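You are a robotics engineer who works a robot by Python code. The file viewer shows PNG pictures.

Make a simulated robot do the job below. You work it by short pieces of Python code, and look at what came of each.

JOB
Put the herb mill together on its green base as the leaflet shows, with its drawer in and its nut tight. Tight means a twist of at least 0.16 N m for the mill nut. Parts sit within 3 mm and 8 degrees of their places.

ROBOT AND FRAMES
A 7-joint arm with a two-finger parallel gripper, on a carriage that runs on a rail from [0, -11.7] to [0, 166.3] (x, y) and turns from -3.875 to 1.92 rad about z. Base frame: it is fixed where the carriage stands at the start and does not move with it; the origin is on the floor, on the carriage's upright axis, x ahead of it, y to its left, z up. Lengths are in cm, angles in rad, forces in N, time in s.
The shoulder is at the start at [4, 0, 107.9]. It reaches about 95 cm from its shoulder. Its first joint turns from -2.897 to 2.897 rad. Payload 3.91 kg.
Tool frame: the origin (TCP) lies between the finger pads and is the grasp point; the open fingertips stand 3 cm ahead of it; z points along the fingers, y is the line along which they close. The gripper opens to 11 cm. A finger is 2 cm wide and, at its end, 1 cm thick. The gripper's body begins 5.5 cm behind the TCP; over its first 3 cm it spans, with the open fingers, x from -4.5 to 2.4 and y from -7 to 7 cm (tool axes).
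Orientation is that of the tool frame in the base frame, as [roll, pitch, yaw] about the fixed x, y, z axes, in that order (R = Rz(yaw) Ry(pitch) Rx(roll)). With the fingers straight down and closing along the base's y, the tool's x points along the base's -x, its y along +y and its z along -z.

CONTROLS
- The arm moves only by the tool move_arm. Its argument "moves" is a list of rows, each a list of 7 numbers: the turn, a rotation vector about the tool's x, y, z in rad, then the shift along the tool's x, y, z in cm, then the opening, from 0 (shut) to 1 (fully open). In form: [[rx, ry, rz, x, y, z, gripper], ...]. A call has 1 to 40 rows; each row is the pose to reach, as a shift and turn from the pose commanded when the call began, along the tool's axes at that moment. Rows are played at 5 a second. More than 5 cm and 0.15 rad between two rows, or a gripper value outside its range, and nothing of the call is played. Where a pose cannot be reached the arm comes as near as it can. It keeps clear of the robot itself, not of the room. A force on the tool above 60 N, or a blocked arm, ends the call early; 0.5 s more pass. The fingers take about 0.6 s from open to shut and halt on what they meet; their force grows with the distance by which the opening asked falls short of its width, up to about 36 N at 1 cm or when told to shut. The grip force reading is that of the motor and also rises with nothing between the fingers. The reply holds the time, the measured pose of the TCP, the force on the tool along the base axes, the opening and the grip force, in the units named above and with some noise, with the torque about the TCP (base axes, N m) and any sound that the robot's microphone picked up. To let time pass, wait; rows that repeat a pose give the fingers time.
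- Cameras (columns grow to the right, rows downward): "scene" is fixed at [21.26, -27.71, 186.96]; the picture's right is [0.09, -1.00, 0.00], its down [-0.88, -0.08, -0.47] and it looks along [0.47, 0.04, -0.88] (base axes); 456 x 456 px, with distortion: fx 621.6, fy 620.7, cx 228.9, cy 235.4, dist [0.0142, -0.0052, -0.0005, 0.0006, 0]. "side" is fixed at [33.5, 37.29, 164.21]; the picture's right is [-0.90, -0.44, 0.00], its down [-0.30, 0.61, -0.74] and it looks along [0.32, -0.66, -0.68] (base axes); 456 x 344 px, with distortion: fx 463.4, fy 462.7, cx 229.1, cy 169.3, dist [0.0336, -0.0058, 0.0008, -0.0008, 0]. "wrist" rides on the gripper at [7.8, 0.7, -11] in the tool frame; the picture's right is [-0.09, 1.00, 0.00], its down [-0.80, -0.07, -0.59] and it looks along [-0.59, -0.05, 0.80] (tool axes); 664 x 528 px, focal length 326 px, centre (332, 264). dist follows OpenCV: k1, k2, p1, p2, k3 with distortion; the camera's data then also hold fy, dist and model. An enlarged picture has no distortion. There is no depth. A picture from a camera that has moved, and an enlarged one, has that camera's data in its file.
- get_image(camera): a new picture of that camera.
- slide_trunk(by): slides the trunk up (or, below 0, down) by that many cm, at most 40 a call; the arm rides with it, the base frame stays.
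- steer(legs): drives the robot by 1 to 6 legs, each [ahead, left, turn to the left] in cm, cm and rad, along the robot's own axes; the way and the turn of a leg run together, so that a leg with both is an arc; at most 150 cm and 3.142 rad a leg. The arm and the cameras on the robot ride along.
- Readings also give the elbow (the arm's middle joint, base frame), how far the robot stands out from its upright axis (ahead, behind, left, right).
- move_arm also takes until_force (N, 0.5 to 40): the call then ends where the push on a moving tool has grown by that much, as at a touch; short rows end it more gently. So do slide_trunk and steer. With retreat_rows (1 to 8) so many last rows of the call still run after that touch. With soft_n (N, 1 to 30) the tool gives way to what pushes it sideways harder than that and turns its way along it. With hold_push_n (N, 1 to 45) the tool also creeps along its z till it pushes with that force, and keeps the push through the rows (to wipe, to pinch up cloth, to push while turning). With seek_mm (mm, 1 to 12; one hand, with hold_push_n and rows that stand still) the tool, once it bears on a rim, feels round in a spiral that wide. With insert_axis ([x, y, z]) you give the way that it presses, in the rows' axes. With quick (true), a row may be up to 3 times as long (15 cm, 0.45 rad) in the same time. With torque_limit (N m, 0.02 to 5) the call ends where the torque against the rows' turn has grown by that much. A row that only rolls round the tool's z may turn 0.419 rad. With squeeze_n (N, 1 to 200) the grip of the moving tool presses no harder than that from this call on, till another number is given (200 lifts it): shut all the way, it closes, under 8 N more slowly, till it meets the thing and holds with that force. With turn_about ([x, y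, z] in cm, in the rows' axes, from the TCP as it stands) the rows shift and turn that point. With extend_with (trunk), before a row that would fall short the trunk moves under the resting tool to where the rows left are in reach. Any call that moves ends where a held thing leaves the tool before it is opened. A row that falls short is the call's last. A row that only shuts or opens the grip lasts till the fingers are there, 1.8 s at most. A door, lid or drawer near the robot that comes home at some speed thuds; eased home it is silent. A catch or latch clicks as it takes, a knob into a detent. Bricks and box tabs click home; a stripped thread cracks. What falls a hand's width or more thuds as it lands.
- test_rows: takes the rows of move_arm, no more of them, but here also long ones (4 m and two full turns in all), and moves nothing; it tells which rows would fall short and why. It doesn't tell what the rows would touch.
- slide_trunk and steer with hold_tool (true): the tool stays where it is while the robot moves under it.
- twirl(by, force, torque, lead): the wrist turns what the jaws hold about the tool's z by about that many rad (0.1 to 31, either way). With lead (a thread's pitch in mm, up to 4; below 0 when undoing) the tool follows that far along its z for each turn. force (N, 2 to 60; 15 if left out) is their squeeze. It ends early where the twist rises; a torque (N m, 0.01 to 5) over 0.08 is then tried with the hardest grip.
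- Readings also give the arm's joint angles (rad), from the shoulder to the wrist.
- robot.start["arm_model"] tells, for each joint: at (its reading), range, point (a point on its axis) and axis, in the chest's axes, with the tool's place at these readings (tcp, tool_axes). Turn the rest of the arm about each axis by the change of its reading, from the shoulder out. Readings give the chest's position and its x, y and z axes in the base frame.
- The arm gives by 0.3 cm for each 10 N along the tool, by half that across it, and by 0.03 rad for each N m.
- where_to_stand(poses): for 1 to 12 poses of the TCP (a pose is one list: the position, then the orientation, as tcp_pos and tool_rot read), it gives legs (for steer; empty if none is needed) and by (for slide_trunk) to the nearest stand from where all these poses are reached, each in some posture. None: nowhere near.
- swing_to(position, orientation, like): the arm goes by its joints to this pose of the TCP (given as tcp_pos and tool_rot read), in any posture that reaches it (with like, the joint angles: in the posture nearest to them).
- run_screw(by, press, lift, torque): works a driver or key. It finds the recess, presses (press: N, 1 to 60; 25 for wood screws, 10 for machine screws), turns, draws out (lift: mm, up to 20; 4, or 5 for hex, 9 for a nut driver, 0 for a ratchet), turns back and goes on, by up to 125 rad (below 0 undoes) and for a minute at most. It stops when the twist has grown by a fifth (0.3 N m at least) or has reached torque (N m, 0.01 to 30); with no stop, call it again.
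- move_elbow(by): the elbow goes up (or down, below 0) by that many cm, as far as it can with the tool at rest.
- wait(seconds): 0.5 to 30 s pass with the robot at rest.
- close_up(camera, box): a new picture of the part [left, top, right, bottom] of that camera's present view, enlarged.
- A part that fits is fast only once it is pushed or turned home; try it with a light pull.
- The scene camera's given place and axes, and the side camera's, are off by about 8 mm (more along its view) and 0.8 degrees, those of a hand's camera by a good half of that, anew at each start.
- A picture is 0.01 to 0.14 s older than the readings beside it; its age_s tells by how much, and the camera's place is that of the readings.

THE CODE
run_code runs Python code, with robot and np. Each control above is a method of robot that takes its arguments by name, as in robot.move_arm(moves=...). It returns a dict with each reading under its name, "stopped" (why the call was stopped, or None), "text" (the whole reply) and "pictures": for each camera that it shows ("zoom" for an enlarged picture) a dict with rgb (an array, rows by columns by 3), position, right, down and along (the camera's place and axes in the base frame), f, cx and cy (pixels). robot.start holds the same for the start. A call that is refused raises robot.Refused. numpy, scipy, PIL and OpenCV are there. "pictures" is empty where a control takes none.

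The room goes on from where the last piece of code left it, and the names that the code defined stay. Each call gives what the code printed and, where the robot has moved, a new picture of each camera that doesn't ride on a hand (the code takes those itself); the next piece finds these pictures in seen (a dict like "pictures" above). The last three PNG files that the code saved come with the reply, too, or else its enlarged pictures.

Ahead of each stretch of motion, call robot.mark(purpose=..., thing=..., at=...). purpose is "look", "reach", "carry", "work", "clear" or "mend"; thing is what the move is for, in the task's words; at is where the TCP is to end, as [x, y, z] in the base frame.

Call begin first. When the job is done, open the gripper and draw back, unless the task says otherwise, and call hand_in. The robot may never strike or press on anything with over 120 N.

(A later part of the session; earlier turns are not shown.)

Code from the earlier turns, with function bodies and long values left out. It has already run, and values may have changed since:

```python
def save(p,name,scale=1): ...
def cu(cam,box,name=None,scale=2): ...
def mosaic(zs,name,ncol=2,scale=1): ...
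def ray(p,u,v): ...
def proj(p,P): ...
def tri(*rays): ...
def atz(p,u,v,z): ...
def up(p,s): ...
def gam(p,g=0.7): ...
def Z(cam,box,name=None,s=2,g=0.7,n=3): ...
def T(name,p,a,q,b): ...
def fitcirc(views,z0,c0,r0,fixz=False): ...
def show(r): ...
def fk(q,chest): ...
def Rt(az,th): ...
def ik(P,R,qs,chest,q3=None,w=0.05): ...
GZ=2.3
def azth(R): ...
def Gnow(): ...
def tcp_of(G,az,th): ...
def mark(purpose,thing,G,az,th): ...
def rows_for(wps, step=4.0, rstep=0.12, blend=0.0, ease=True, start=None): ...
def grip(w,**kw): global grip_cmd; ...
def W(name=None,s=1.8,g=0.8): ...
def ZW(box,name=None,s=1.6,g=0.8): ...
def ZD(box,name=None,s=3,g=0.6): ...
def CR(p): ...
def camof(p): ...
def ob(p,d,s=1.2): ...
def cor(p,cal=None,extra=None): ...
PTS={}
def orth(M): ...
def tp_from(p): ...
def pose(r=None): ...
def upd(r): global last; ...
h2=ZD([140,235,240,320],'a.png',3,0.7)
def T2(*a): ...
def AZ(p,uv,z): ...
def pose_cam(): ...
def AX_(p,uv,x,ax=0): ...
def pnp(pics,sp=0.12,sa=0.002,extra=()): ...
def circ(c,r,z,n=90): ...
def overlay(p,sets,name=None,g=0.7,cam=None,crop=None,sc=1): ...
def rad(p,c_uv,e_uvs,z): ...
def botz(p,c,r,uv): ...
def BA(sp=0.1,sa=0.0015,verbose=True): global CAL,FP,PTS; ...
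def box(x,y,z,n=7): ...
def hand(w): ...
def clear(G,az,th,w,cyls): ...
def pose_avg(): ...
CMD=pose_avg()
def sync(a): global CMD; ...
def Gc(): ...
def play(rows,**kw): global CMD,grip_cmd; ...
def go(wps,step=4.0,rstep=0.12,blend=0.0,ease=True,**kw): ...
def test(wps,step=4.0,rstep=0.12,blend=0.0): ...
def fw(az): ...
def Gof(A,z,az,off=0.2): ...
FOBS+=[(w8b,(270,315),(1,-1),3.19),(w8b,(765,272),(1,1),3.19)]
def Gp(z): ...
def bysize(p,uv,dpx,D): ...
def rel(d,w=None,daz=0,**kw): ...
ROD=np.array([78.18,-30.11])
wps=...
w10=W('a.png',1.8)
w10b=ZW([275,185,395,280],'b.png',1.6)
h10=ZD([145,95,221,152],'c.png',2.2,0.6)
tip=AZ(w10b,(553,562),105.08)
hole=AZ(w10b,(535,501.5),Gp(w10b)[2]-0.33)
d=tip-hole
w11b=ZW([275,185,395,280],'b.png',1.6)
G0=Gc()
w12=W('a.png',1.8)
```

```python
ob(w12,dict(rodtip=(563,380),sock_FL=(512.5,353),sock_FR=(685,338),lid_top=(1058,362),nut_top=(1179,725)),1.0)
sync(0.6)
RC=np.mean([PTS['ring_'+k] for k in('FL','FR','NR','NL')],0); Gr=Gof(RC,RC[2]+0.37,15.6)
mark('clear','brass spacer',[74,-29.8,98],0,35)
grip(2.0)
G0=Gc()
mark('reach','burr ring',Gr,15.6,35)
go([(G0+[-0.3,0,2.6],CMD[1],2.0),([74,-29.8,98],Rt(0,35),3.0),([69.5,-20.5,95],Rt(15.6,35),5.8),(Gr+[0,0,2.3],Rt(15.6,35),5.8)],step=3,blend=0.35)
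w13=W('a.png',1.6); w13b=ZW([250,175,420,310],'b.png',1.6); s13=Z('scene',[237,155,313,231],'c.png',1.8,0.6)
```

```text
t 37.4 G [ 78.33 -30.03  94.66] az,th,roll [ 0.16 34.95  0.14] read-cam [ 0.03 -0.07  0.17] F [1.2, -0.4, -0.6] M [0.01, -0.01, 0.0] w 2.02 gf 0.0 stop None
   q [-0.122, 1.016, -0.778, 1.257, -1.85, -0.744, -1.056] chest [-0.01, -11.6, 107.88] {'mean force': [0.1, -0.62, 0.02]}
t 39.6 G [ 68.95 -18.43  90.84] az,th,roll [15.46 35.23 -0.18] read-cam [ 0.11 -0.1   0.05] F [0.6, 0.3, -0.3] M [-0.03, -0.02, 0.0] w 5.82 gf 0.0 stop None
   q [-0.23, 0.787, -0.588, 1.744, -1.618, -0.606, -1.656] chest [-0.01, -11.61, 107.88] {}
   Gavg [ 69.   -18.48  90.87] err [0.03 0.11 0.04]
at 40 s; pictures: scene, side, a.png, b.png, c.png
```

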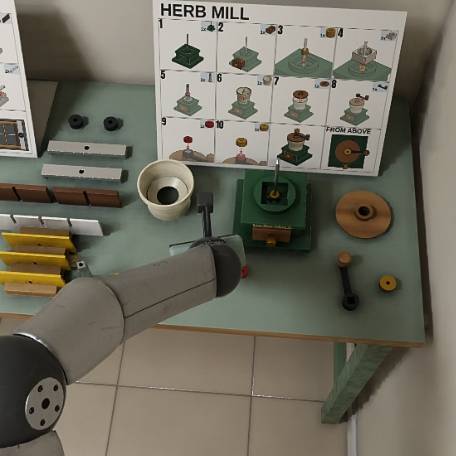

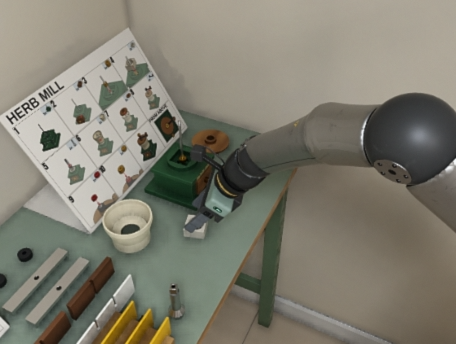

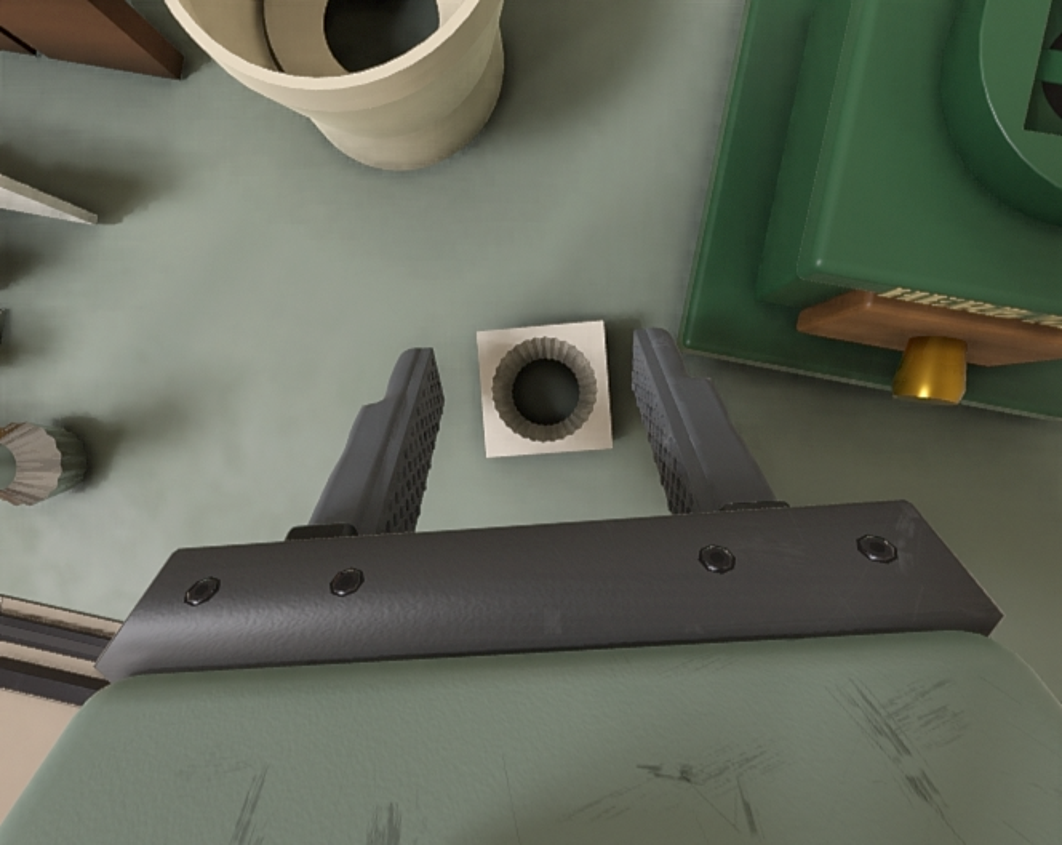

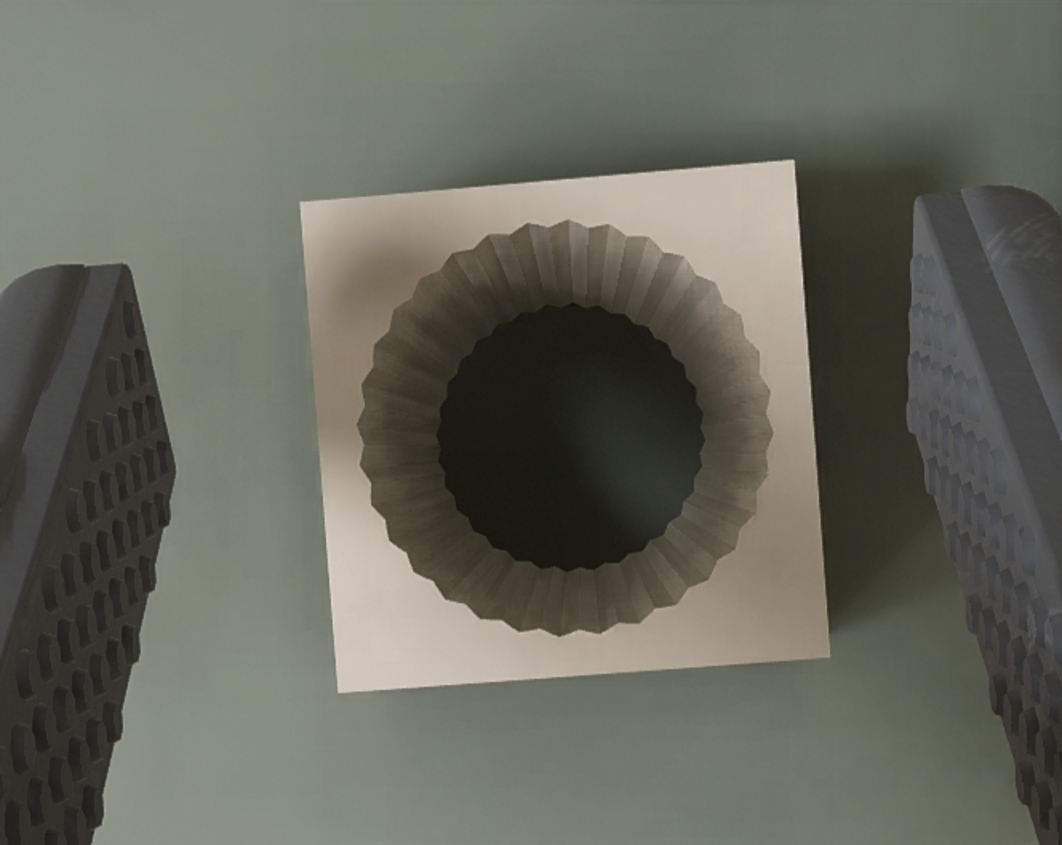

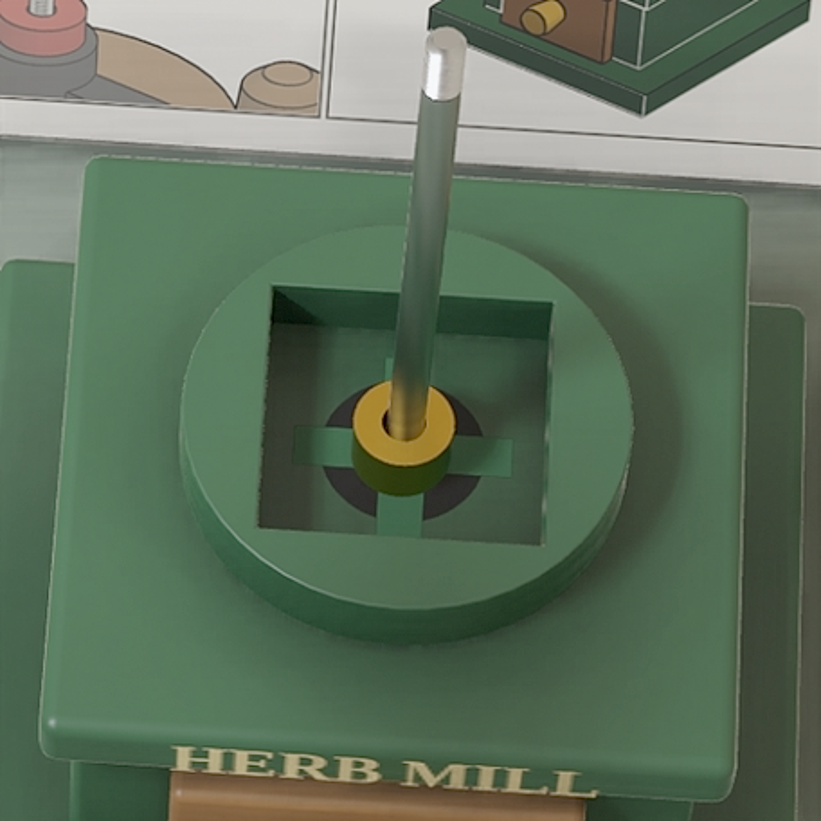

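```python
cs=dict(ring_FL=(299.5,202),ring_FR=(794,159),ring_NR=(830.5,657),ring_NL=(337.5,693))
ob(w13b,cs,1.5); ob(w13,dict(sock_NL=(1024,130)),1.2)
FOBS+=[(w13b,(128,263),(1,-1),5.82),(w13b,(177,470),(-1,-1),5.82),(w13b,(915,197),(1,1),5.82),(w13b,(907,405),(-1,1),5.82)]
BA(verbose=('ring','rod','sock','lid','nut','cone_top'))
def sq(p,uvs,z):
    Q=np.array([AZ(p,uv,z) for uv in uvs]); a=(Q[0]-Q[3])+(Q[1]-Q[2]); b=(Q[0]-Q[1])+(Q[3]-Q[2])
    return Q.mean(0),np.degrees(np.arctan2(a[1]-b[0],a[0]+b[1])),(np.linalg.norm(a)+np.linalg.norm(b))/4
c,a,s=sq(w13b,list(cs.values()),PTS['ring_FL'][2]); print(c,a,s)
d=Gof(c,c[2]+0.37,15.6)-Gp(w13b); print(d)
assert np.abs(d[:2]).max()<0.4
rel(d,5.4,step=1.2)
grip(0,squeeze_n=25)
w14b=ZW([250,175,420,310],'a.png',1.6)
```

```text
cost 75.0 n 245
[[-0.0039 -0.0013  0.015  -0.3349  0.6042  0.8566]
 [ 0.0017 -0.0028  0.0054  0.3044 -0.0182 -0.4442]
 [ 0.0048 -0.0008  0.0051 -0.0836 -0.2085 -0.0357]] [-0.036  0.068  0.009] sd wrist [0.0021 0.0015 0.0014 0.0263 0.049  0.0797]
[('finger', (1136, 1028), array([ 1.4, -2.6])), ('finger', (907, 405), array([0.1, 2.9]))]
cone_top [62.15  0.61 94.89] [0.05 0.06 0.1 ]
lid_top [ 79.81 -46.65  87.77] [0.08 0.08 0.12]
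nut_top [ 66.01 -50.51  87.32] [0.07 0.08 0.11]
ring_FL [ 70.31 -15.91  88.18] [0.05 0.04 0.1 ]
ring_FR [ 71.48 -20.16  88.18] [0.05 0.04 0.1 ]
ring_NL [ 66.05 -17.09  88.18] [0.05 0.04 0.1 ]
ring_NLb [ 66.09 -17.08  85.99] [0.05 0.04 0.11]
ring_NR [ 67.25 -21.34  88.18] [0.05 0.04 0.1 ]
rodfoot [ 78.22 -30.11  93.41] [0.16 0.11 0.24]
rodtip [ 78.1  -30.12 105.02] [0.06 0.04 0.11]
sock_FL [ 80.44 -27.82  94.57] [0.06 0.04 0.1 ]
sock_FR [ 80.46 -32.38  94.56] [0.06 0.05 0.1 ]
sock_NL [ 75.88 -27.8   94.57] [0.06 0.04 0.1 ]
sock_NR [ 75.89 -32.34  94.56] [0.06 0.05 0.1 ]
[ 68.789 -18.64   88.178] 15.450308747469684 4.395988082468224
[ 0.036 -0.161 -2.296]
t 40.6 G [ 68.98 -18.63  88.54] az,th,roll [15.51 35.29 -0.22] read-cam [ 0.08 -0.18 -0.1 ] F [-0.8, 0.1, 0.6] M [0.03, -0.02, -0.03] w 5.56 gf 0.0 stop None
   q [-0.204, 0.827, -0.559, 1.74, -1.553, -0.595, -1.726] chest [-0.0, -11.6, 107.88] {}
   Gavg [ 69.02 -18.72  88.48] err [ 0.01  0.02 -0.05]
t 41.8 G [ 68.98 -18.58  88.55] az,th,roll [15.63 34.63 -0.2 ] read-cam [ 0.06 -0.22 -0.1 ] F [0.2, 0.3, 0.0] M [-0.03, -0.04, 0.0] w 4.38 gf 21.4 stop None
   q [-0.208, 0.829, -0.564, 1.735, -1.571, -0.597, -1.707] chest [-0.01, -11.6, 107.88] {'mean force': [0.09, 0.02, 0.09]}
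at 42 s; pictures: scene, side, a.png
```

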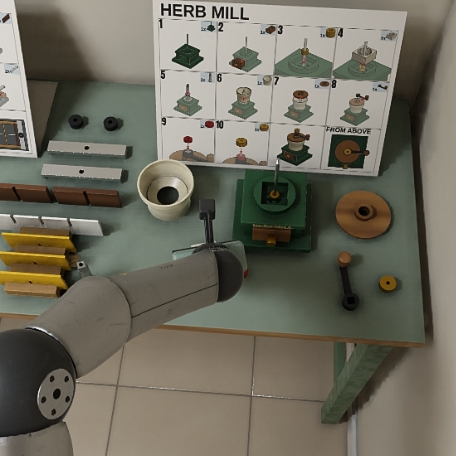

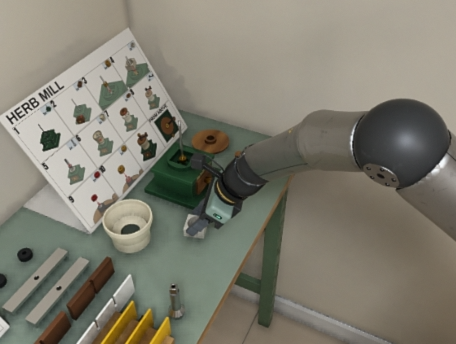

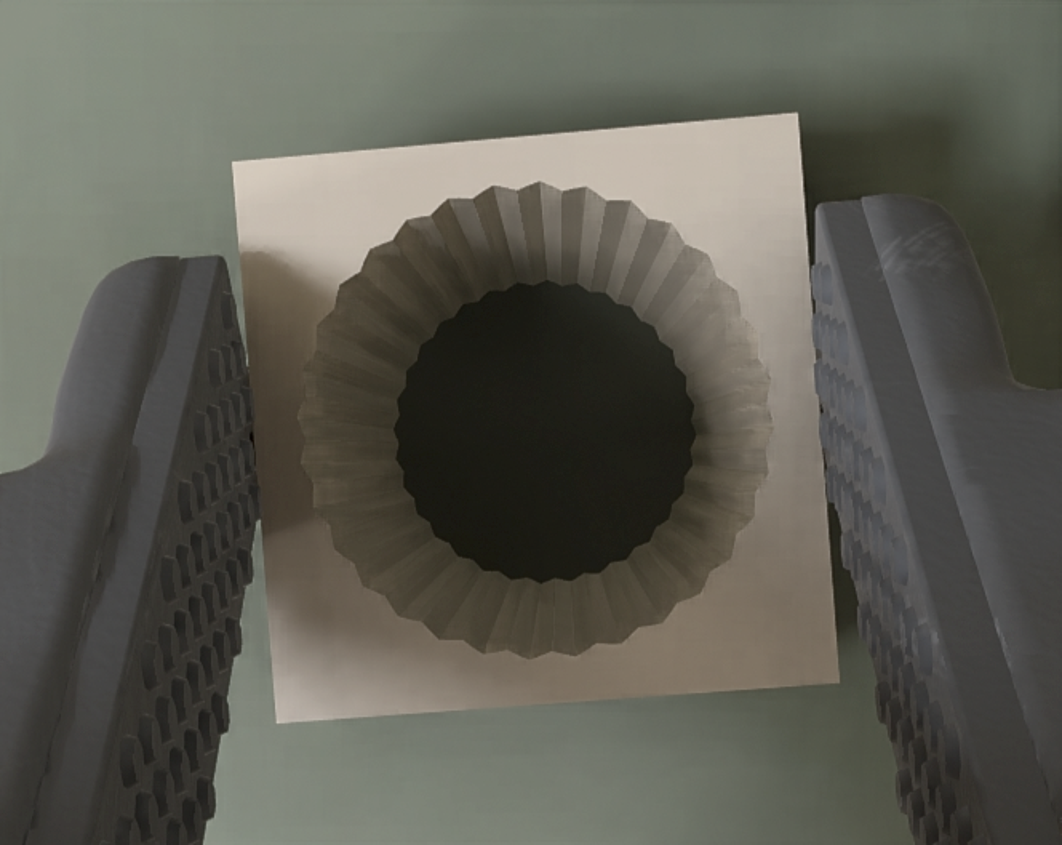

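```python
ROD=np.array([78.13,-30.1]); BAZ=0.0
c,a,s=sq(w14b,[(232,162),(798,112),(840,682),(276,724)],88.18); offr=c-Gp(w14b); print(c,a,s,offr@fw(15.6),offr@fw(105.6))
G0=Gc(); Gt=Gof(ROD,109,BAZ)
mark('carry','burr ring',Gof(ROD,95.95,BAZ),BAZ,35)
go([(G0+[0,0,6],Rt(15.6,35),None),([72.5,-23.5,108],Rt(6,34.8),None),([76.5,-28.2,109.8],Rt(BAZ,34.7),None),(Gt,Rt(BAZ,34.7),None)],blend=0.6)
pa,Ra=pose_avg(); assert np.abs((pa+Ra[:,2]*GZ-Gt)[:2]).max()<0.5
go([(Gof(ROD,97.8,BAZ),Rt(BAZ,34.7),None)],step=2.2)
w15=W('a.png',1.6); h15=ZD([145,120,221,177],'c.png',2.6,0.6)
```

```text
[ 68.752 -18.653  88.18 ] 15.653018025481707 4.39650759664292 -0.2427519069520273 -0.004930147825401042
t 44.1 G [ 78.37 -30.03 108.83] az,th,roll [-0.11 34.55  0.06] read-cam [ 0.14 -0.15  0.13] F [0.0, 1.1, -0.5] M [0.02, 0.03, 0.02] w 4.38 gf 20.9 stop None
   q [-0.129, 0.894, -0.888, 1.086, -2.063, -0.969, -0.798] chest [-0.01, -11.6, 107.85] {}
   Gavg [ 78.44 -30.1  108.89] err [ 0.11 -0.   -0.11]
t 45.9 G [ 78.41 -30.2   97.81] az,th,roll [-0.02 34.49  0.15] read-cam [ 0.28 -0.06 -0.13] F [-0.2, -0.1, -0.9] M [0.03, -0.01, 0.0] w 4.38 gf 21.8 stop None
   q [-0.115, 0.979, -0.78, 1.223, -1.936, -0.778, -0.976] chest [0.01, -11.61, 107.85] {}
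   Gavg [ 78.55 -30.23  97.74] err [ 0.22 -0.13 -0.06]
at 46 s; pictures: scene, side, a.png, c.png
```

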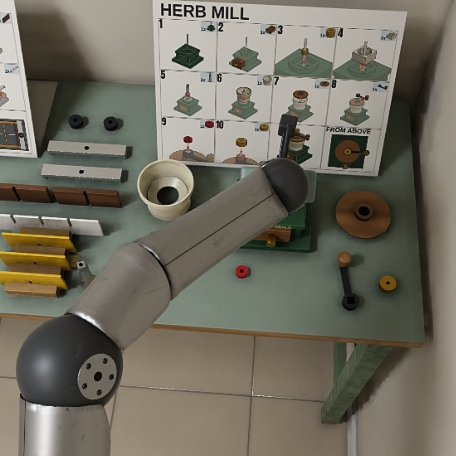

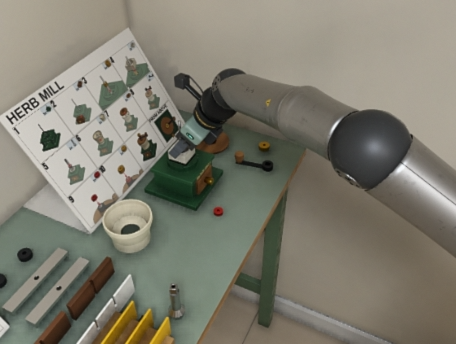

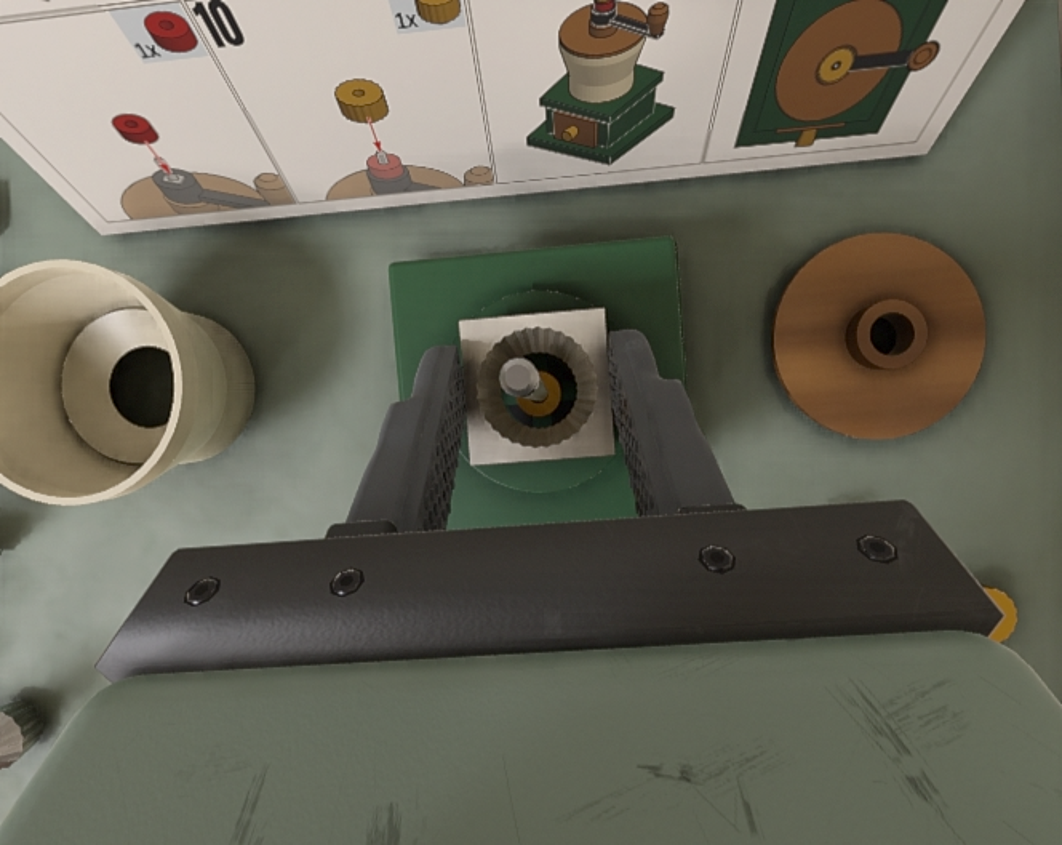

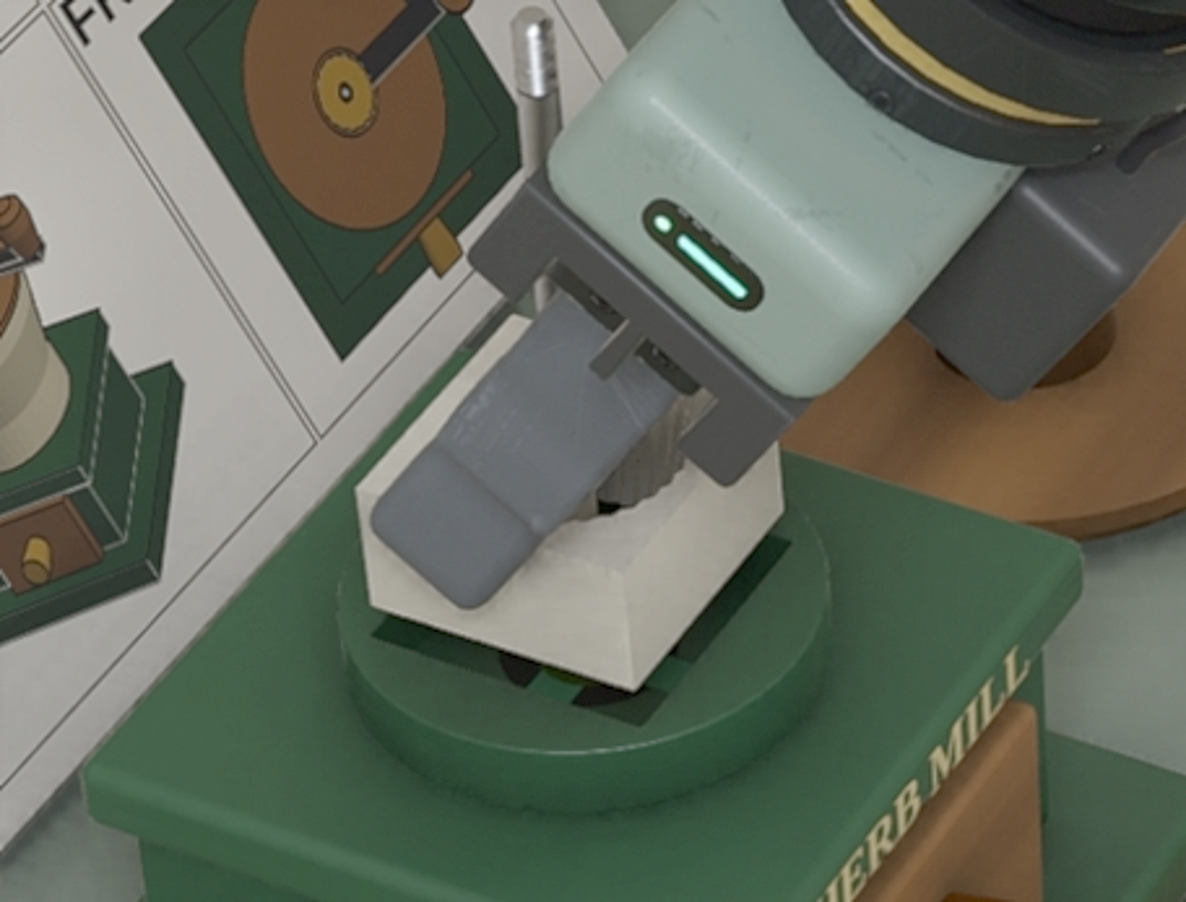

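```python
w15b=ZW([235,140,440,320],'a.png',2,0.7)
```

```text
at 46 s; pictures: a.png
```

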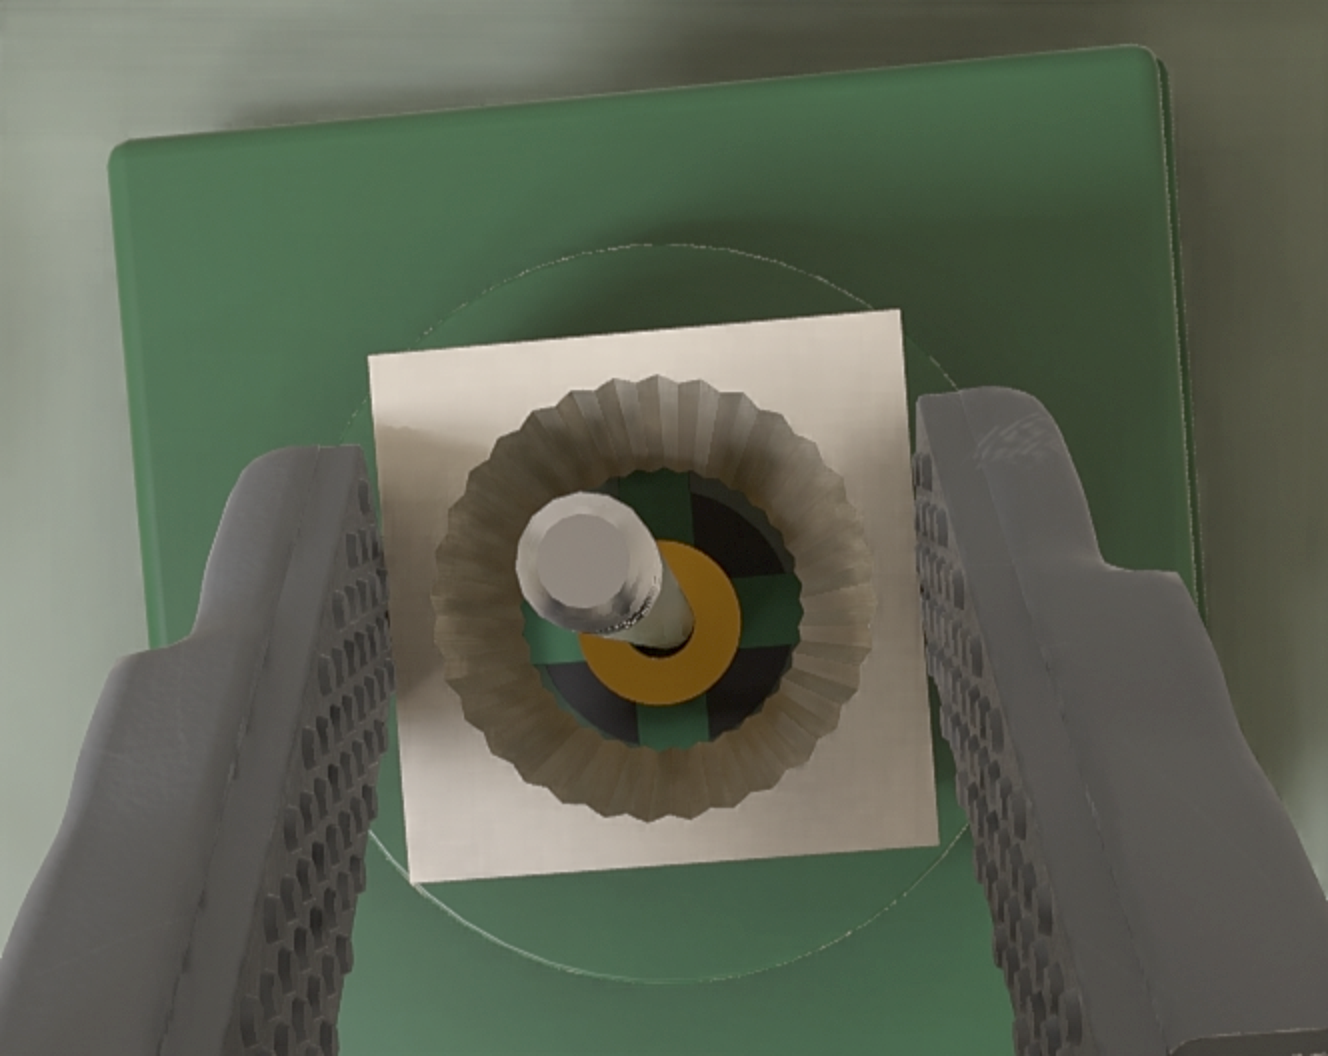

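```python
col,e=fitcirc([(cor(w15b),[(657,244),(424,334),(872,304),(957,386),(345,430),(369,829),(480,935),(665,984),(850,931),(968,825)])],94.56,ROD,3.6,True); print(col,e)
c,a,s=sq(w15b,[(368,355.5),(900,309),(939.5,845),(411,884)],Gp(w15b)[2]-0.37); print(c,a,s)
e1=AZ(w15b,(200,133),93.2)-AZ(w15b,(1080,48),93.2); e2=AZ(w15b,(112,200),93.2)-AZ(w15b,(147,620),93.2); print(np.degrees(np.arctan2(-e1[0],e1[1])),np.degrees(np.arctan2(e2[1],e2[0])))
print(AZ(w15b,(583,561),105.03), AZ(w15b,(662,609),Gp(w15b)[2]-2.57))
ob(w15b,dict(rodtip=(583,561)),1.5)
print([AZ(h15,uv,95.2) for uv in((371,605),(636,692),(785,510))],[AZ(h15,uv,94.56) for uv in((372,635),(641,726),(792,543))])
```

```text
[ 78.122 -30.193   3.604  94.56 ] 0.023796560232557162
[ 78.174 -30.212  97.436] 0.025883609818389584 4.398335625743803
0.1765195109868677 -0.09920986828402703
[ 78.079 -30.191 105.03 ] [ 78.161 -30.214  95.236]
[array([ 80.348, -27.817,  95.2  ]), array([ 75.92 , -27.825,  95.2  ]), array([ 75.936, -32.273,  95.2  ])] [array([ 80.423, -27.854,  94.56 ]), array([ 75.885, -27.82 ,  94.56 ]), array([ 75.873, -32.301,  94.56 ])]
at 46 s; pictures: none, as the robot has not moved
```

```python
G0=Gc()
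go([(G0+[-0.06,0.02,-0.4],CMD[1],None),(G0+[-0.06,0.02,-2.05],CMD[1],None)],step=0.3,until_force=4)
h16=ZD([145,120,221,177],'c.png',2.6,0.6)
```

```text
t 47.5 G [ 78.28 -30.07  96.96] az,th,roll [-0.06 34.52  0.05] read-cam [ 0.05 -0.03 -0.02] F [-0.1, -0.8, -0.2] M [-0.01, -0.02, 0.0] w 4.38 gf 21.7 stop stopped in row 5: the force on the tool changed by as much as was asked; the commanded pose now lies on the row's line, as far along as the tool got
   q [-0.117, 0.983, -0.771, 1.239, -1.923, -0.761, -0.993] chest [-0.0, -11.61, 107.85] {'stopped in row 5': "the force on the tool changed by as much as was asked; the commanded pose now lies on the row's line, as far along as the tool got"}
at 47 s; pictures: scene, side, c.png
```

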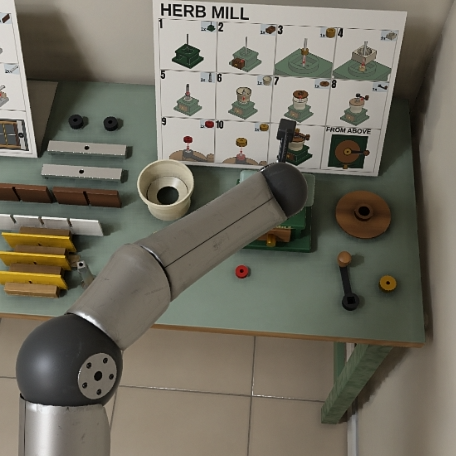

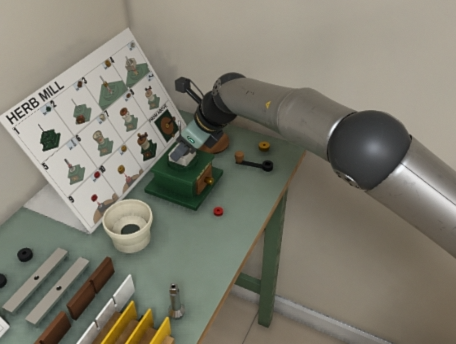

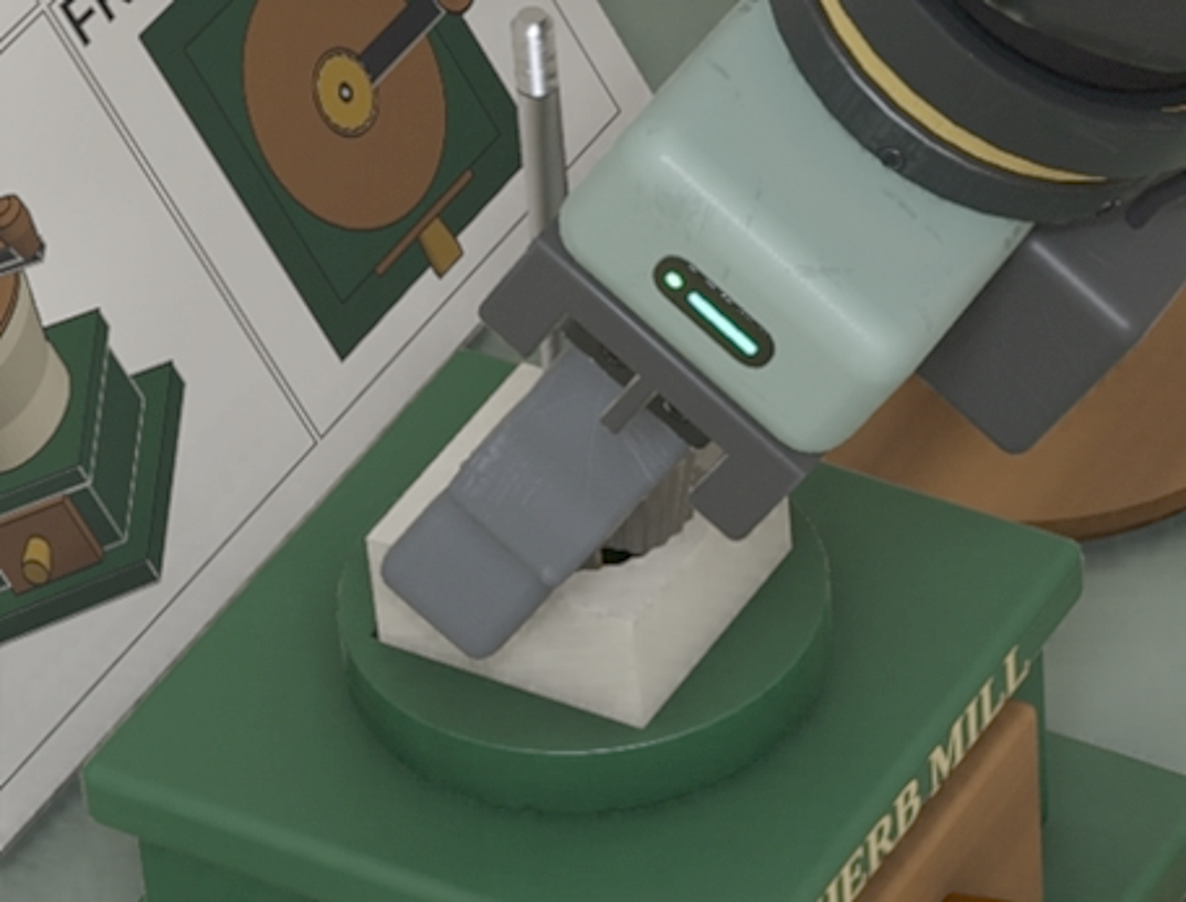

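```python
w16b=ZW([235,140,440,320],'a.png',2,0.7)
```

```text
at 47 s; pictures: a.png
```

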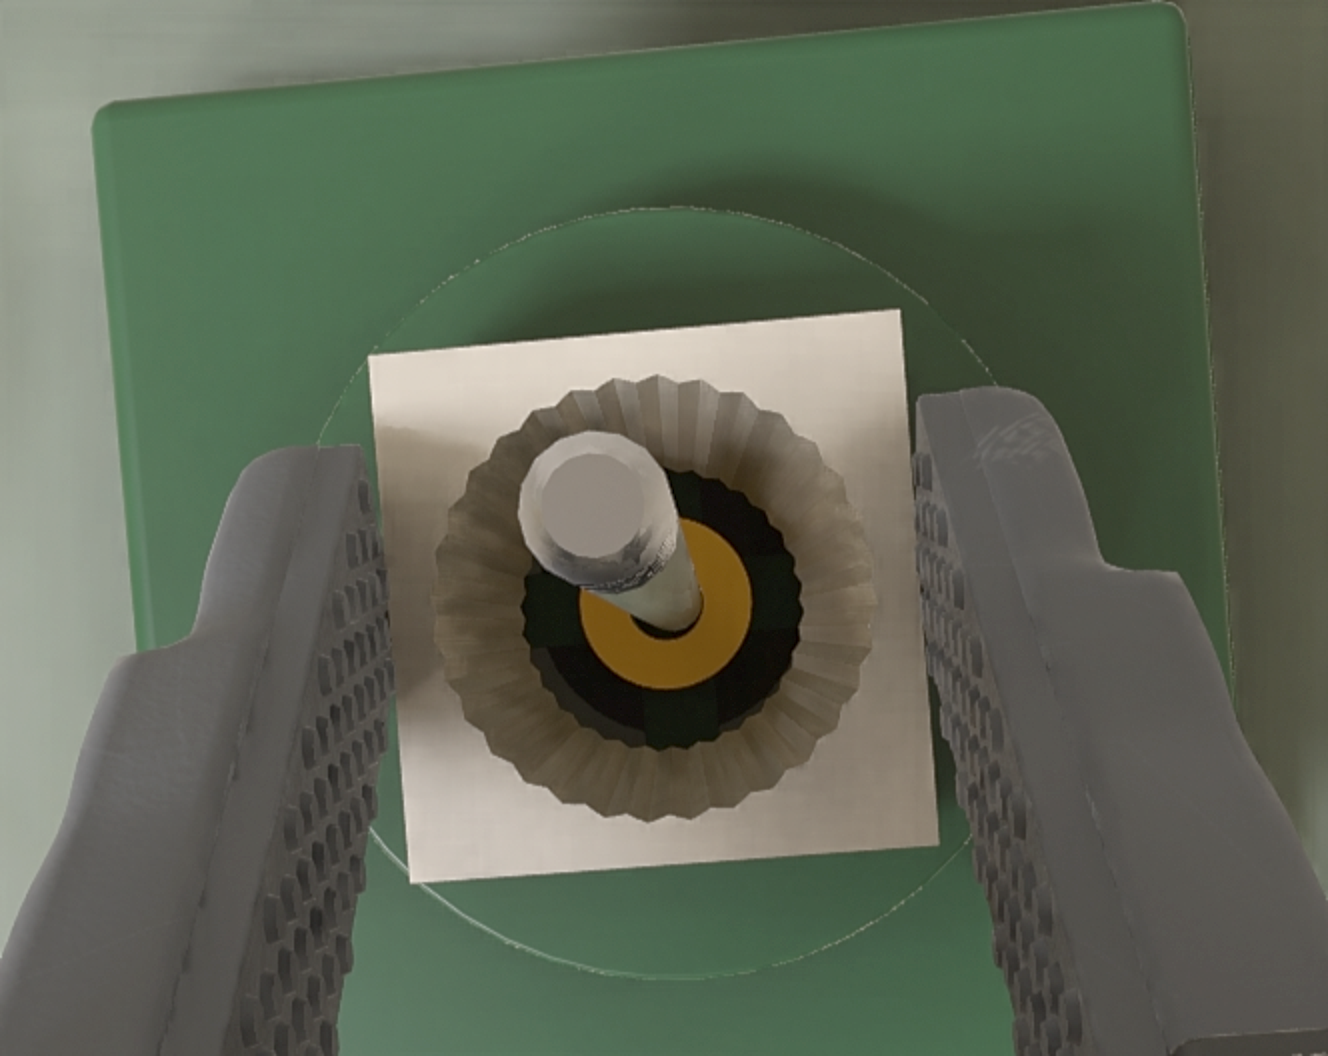

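```python
col,e=fitcirc([(cor(w16b),[(668,207),(318,443),(450,278),(927,302),(997,385),(369,826),(510,944),(665,980),(890,911)])],94.56,ROD,3.6,True)
c,a,s=sq(w16b,[(368,355.5),(900,309),(939.5,845),(411,884)],Gp(w16b)[2]-0.37); print(col[:2]-c[:2],e)
G0=Gc()
go([(G0+[0.12,-0.06,0.0],CMD[1],None),(G0+[0.12,-0.06,-1.45],CMD[1],None)],step=0.14,until_force=4)
h17=ZD([145,120,221,177],'c.png',2.6,0.6); w17b=ZW([235,140,440,320],'a.png',1.5,0.7)
```

```text
[ 0.103 -0.081] 0.025588639878320052
t 50.5 G [ 78.34 -30.09  96.01] az,th,roll [-0.03 34.79 -0.08] read-cam [ 0.2   0.02 -0.14] F [-0.4, -0.4, 0.4] M [-0.01, -0.05, 0.05] w 4.38 gf 21.7 stop stopped in row 13: the force on the tool changed by as much as was asked; the commanded pose now lies on the row's line, as far along as the tool got
   q [-0.11, 0.991, -0.756, 1.243, -1.906, -0.745, -1.014] chest [-0.01, -11.6, 107.85] {'stopped in row 13': "the force on the tool changed by as much as was asked; the commanded pose now lies on the row's line, as far along as the tool got"}
at 50 s; pictures: scene, side, c.png, a.png
```

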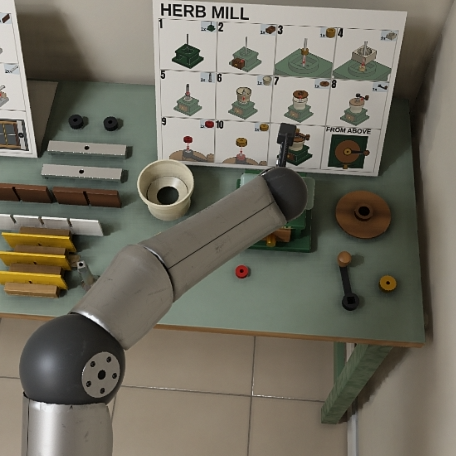

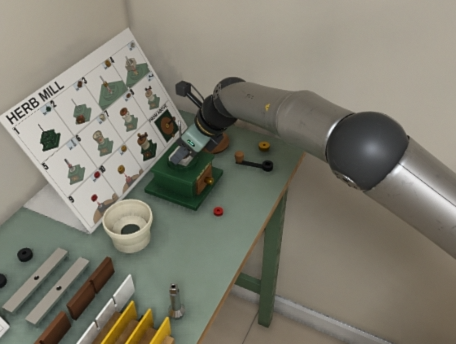

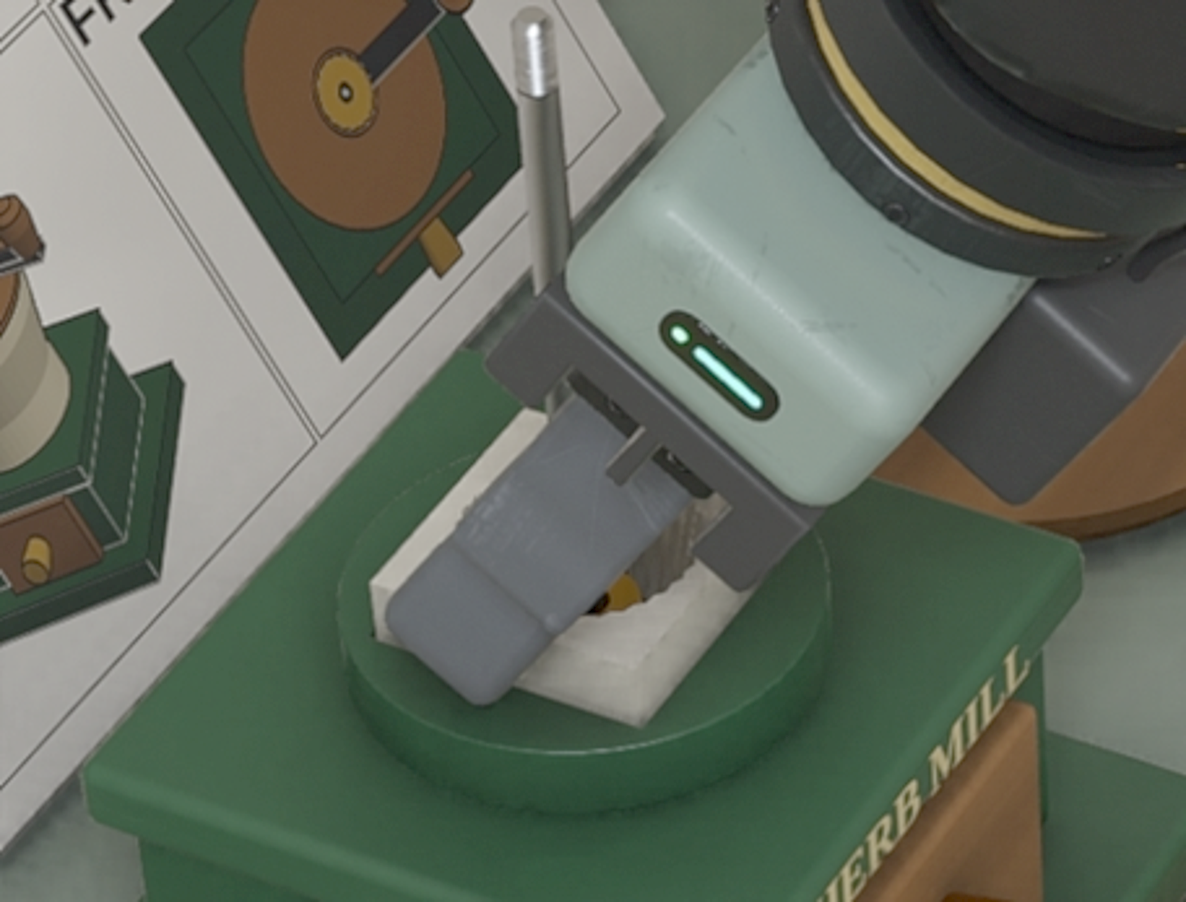

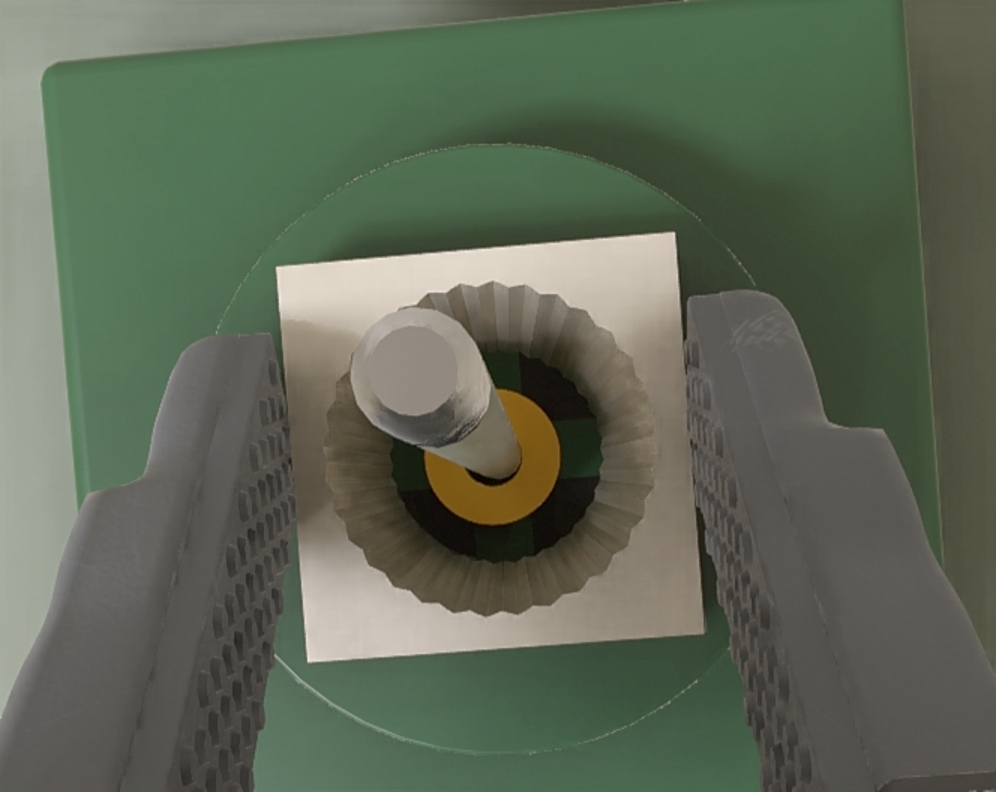

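```python
CT=PTS['cone_top']; Gk=Gof(CT,CT[2]+0.0,23.3,0.3)
print('square length',AX_(h2,(440,722),1.3,1),AX_(h2,(434,660),1.3,1))
mark('clear','burr ring',[74.5,-29.5,99.5],0,35)
grip(5.2)
G0=Gc()
mark('reach','grinding cone',Gk,23.3,33)
go([(G0+[-0.5,0,2.2],CMD[1],5.2),([74,-29.6,99.8],Rt(0,35),5),([63.5,-4,100.5],Rt(23.3,33),3),(Gk+[0,0,2.4],Rt(23.3,33),3)],step=3.5,blend=0.35)
w18=W('a.png',1.4); w18b=ZW([275,185,395,280],'b.png',1.6); s18=Z('scene',[237,155,313,231],'c.png',1.6,0.6)
```

```text
square length [62.579  1.3   93.187] [62.503  1.3   94.818]
t 51.0 G [ 78.34 -30.09  96.  ] az,th,roll [-0.03 34.79 -0.08] read-cam [ 0.19  0.02 -0.14] F [0.3, -0.1, -0.4] M [-0.03, 0.02, -0.01] w 5.16 gf 0.1 stop None
   q [-0.11, 0.991, -0.756, 1.244, -1.906, -0.745, -1.016] chest [-0.01, -11.6, 107.85] {'mean force': [-0.28, 0.07, 0.1]}
t 54.1 G [62.22  0.66 97.37] az,th,roll [23.32 32.9  -0.08] read-cam [ 0.25 -0.17  0.03] F [0.1, -0.9, -0.1] M [0.03, -0.01, 0.03] w 3.16 gf 0.0 stop None
   q [-0.653, 0.543, -0.63, 1.93, -1.895, -0.456, -1.304] chest [-0.01, -11.61, 107.82] {}
   Gavg [62.35  0.57 97.38] err [-0.07 -0.15  0.09]
at 54 s; pictures: scene, side, a.png, b.png, c.png
```

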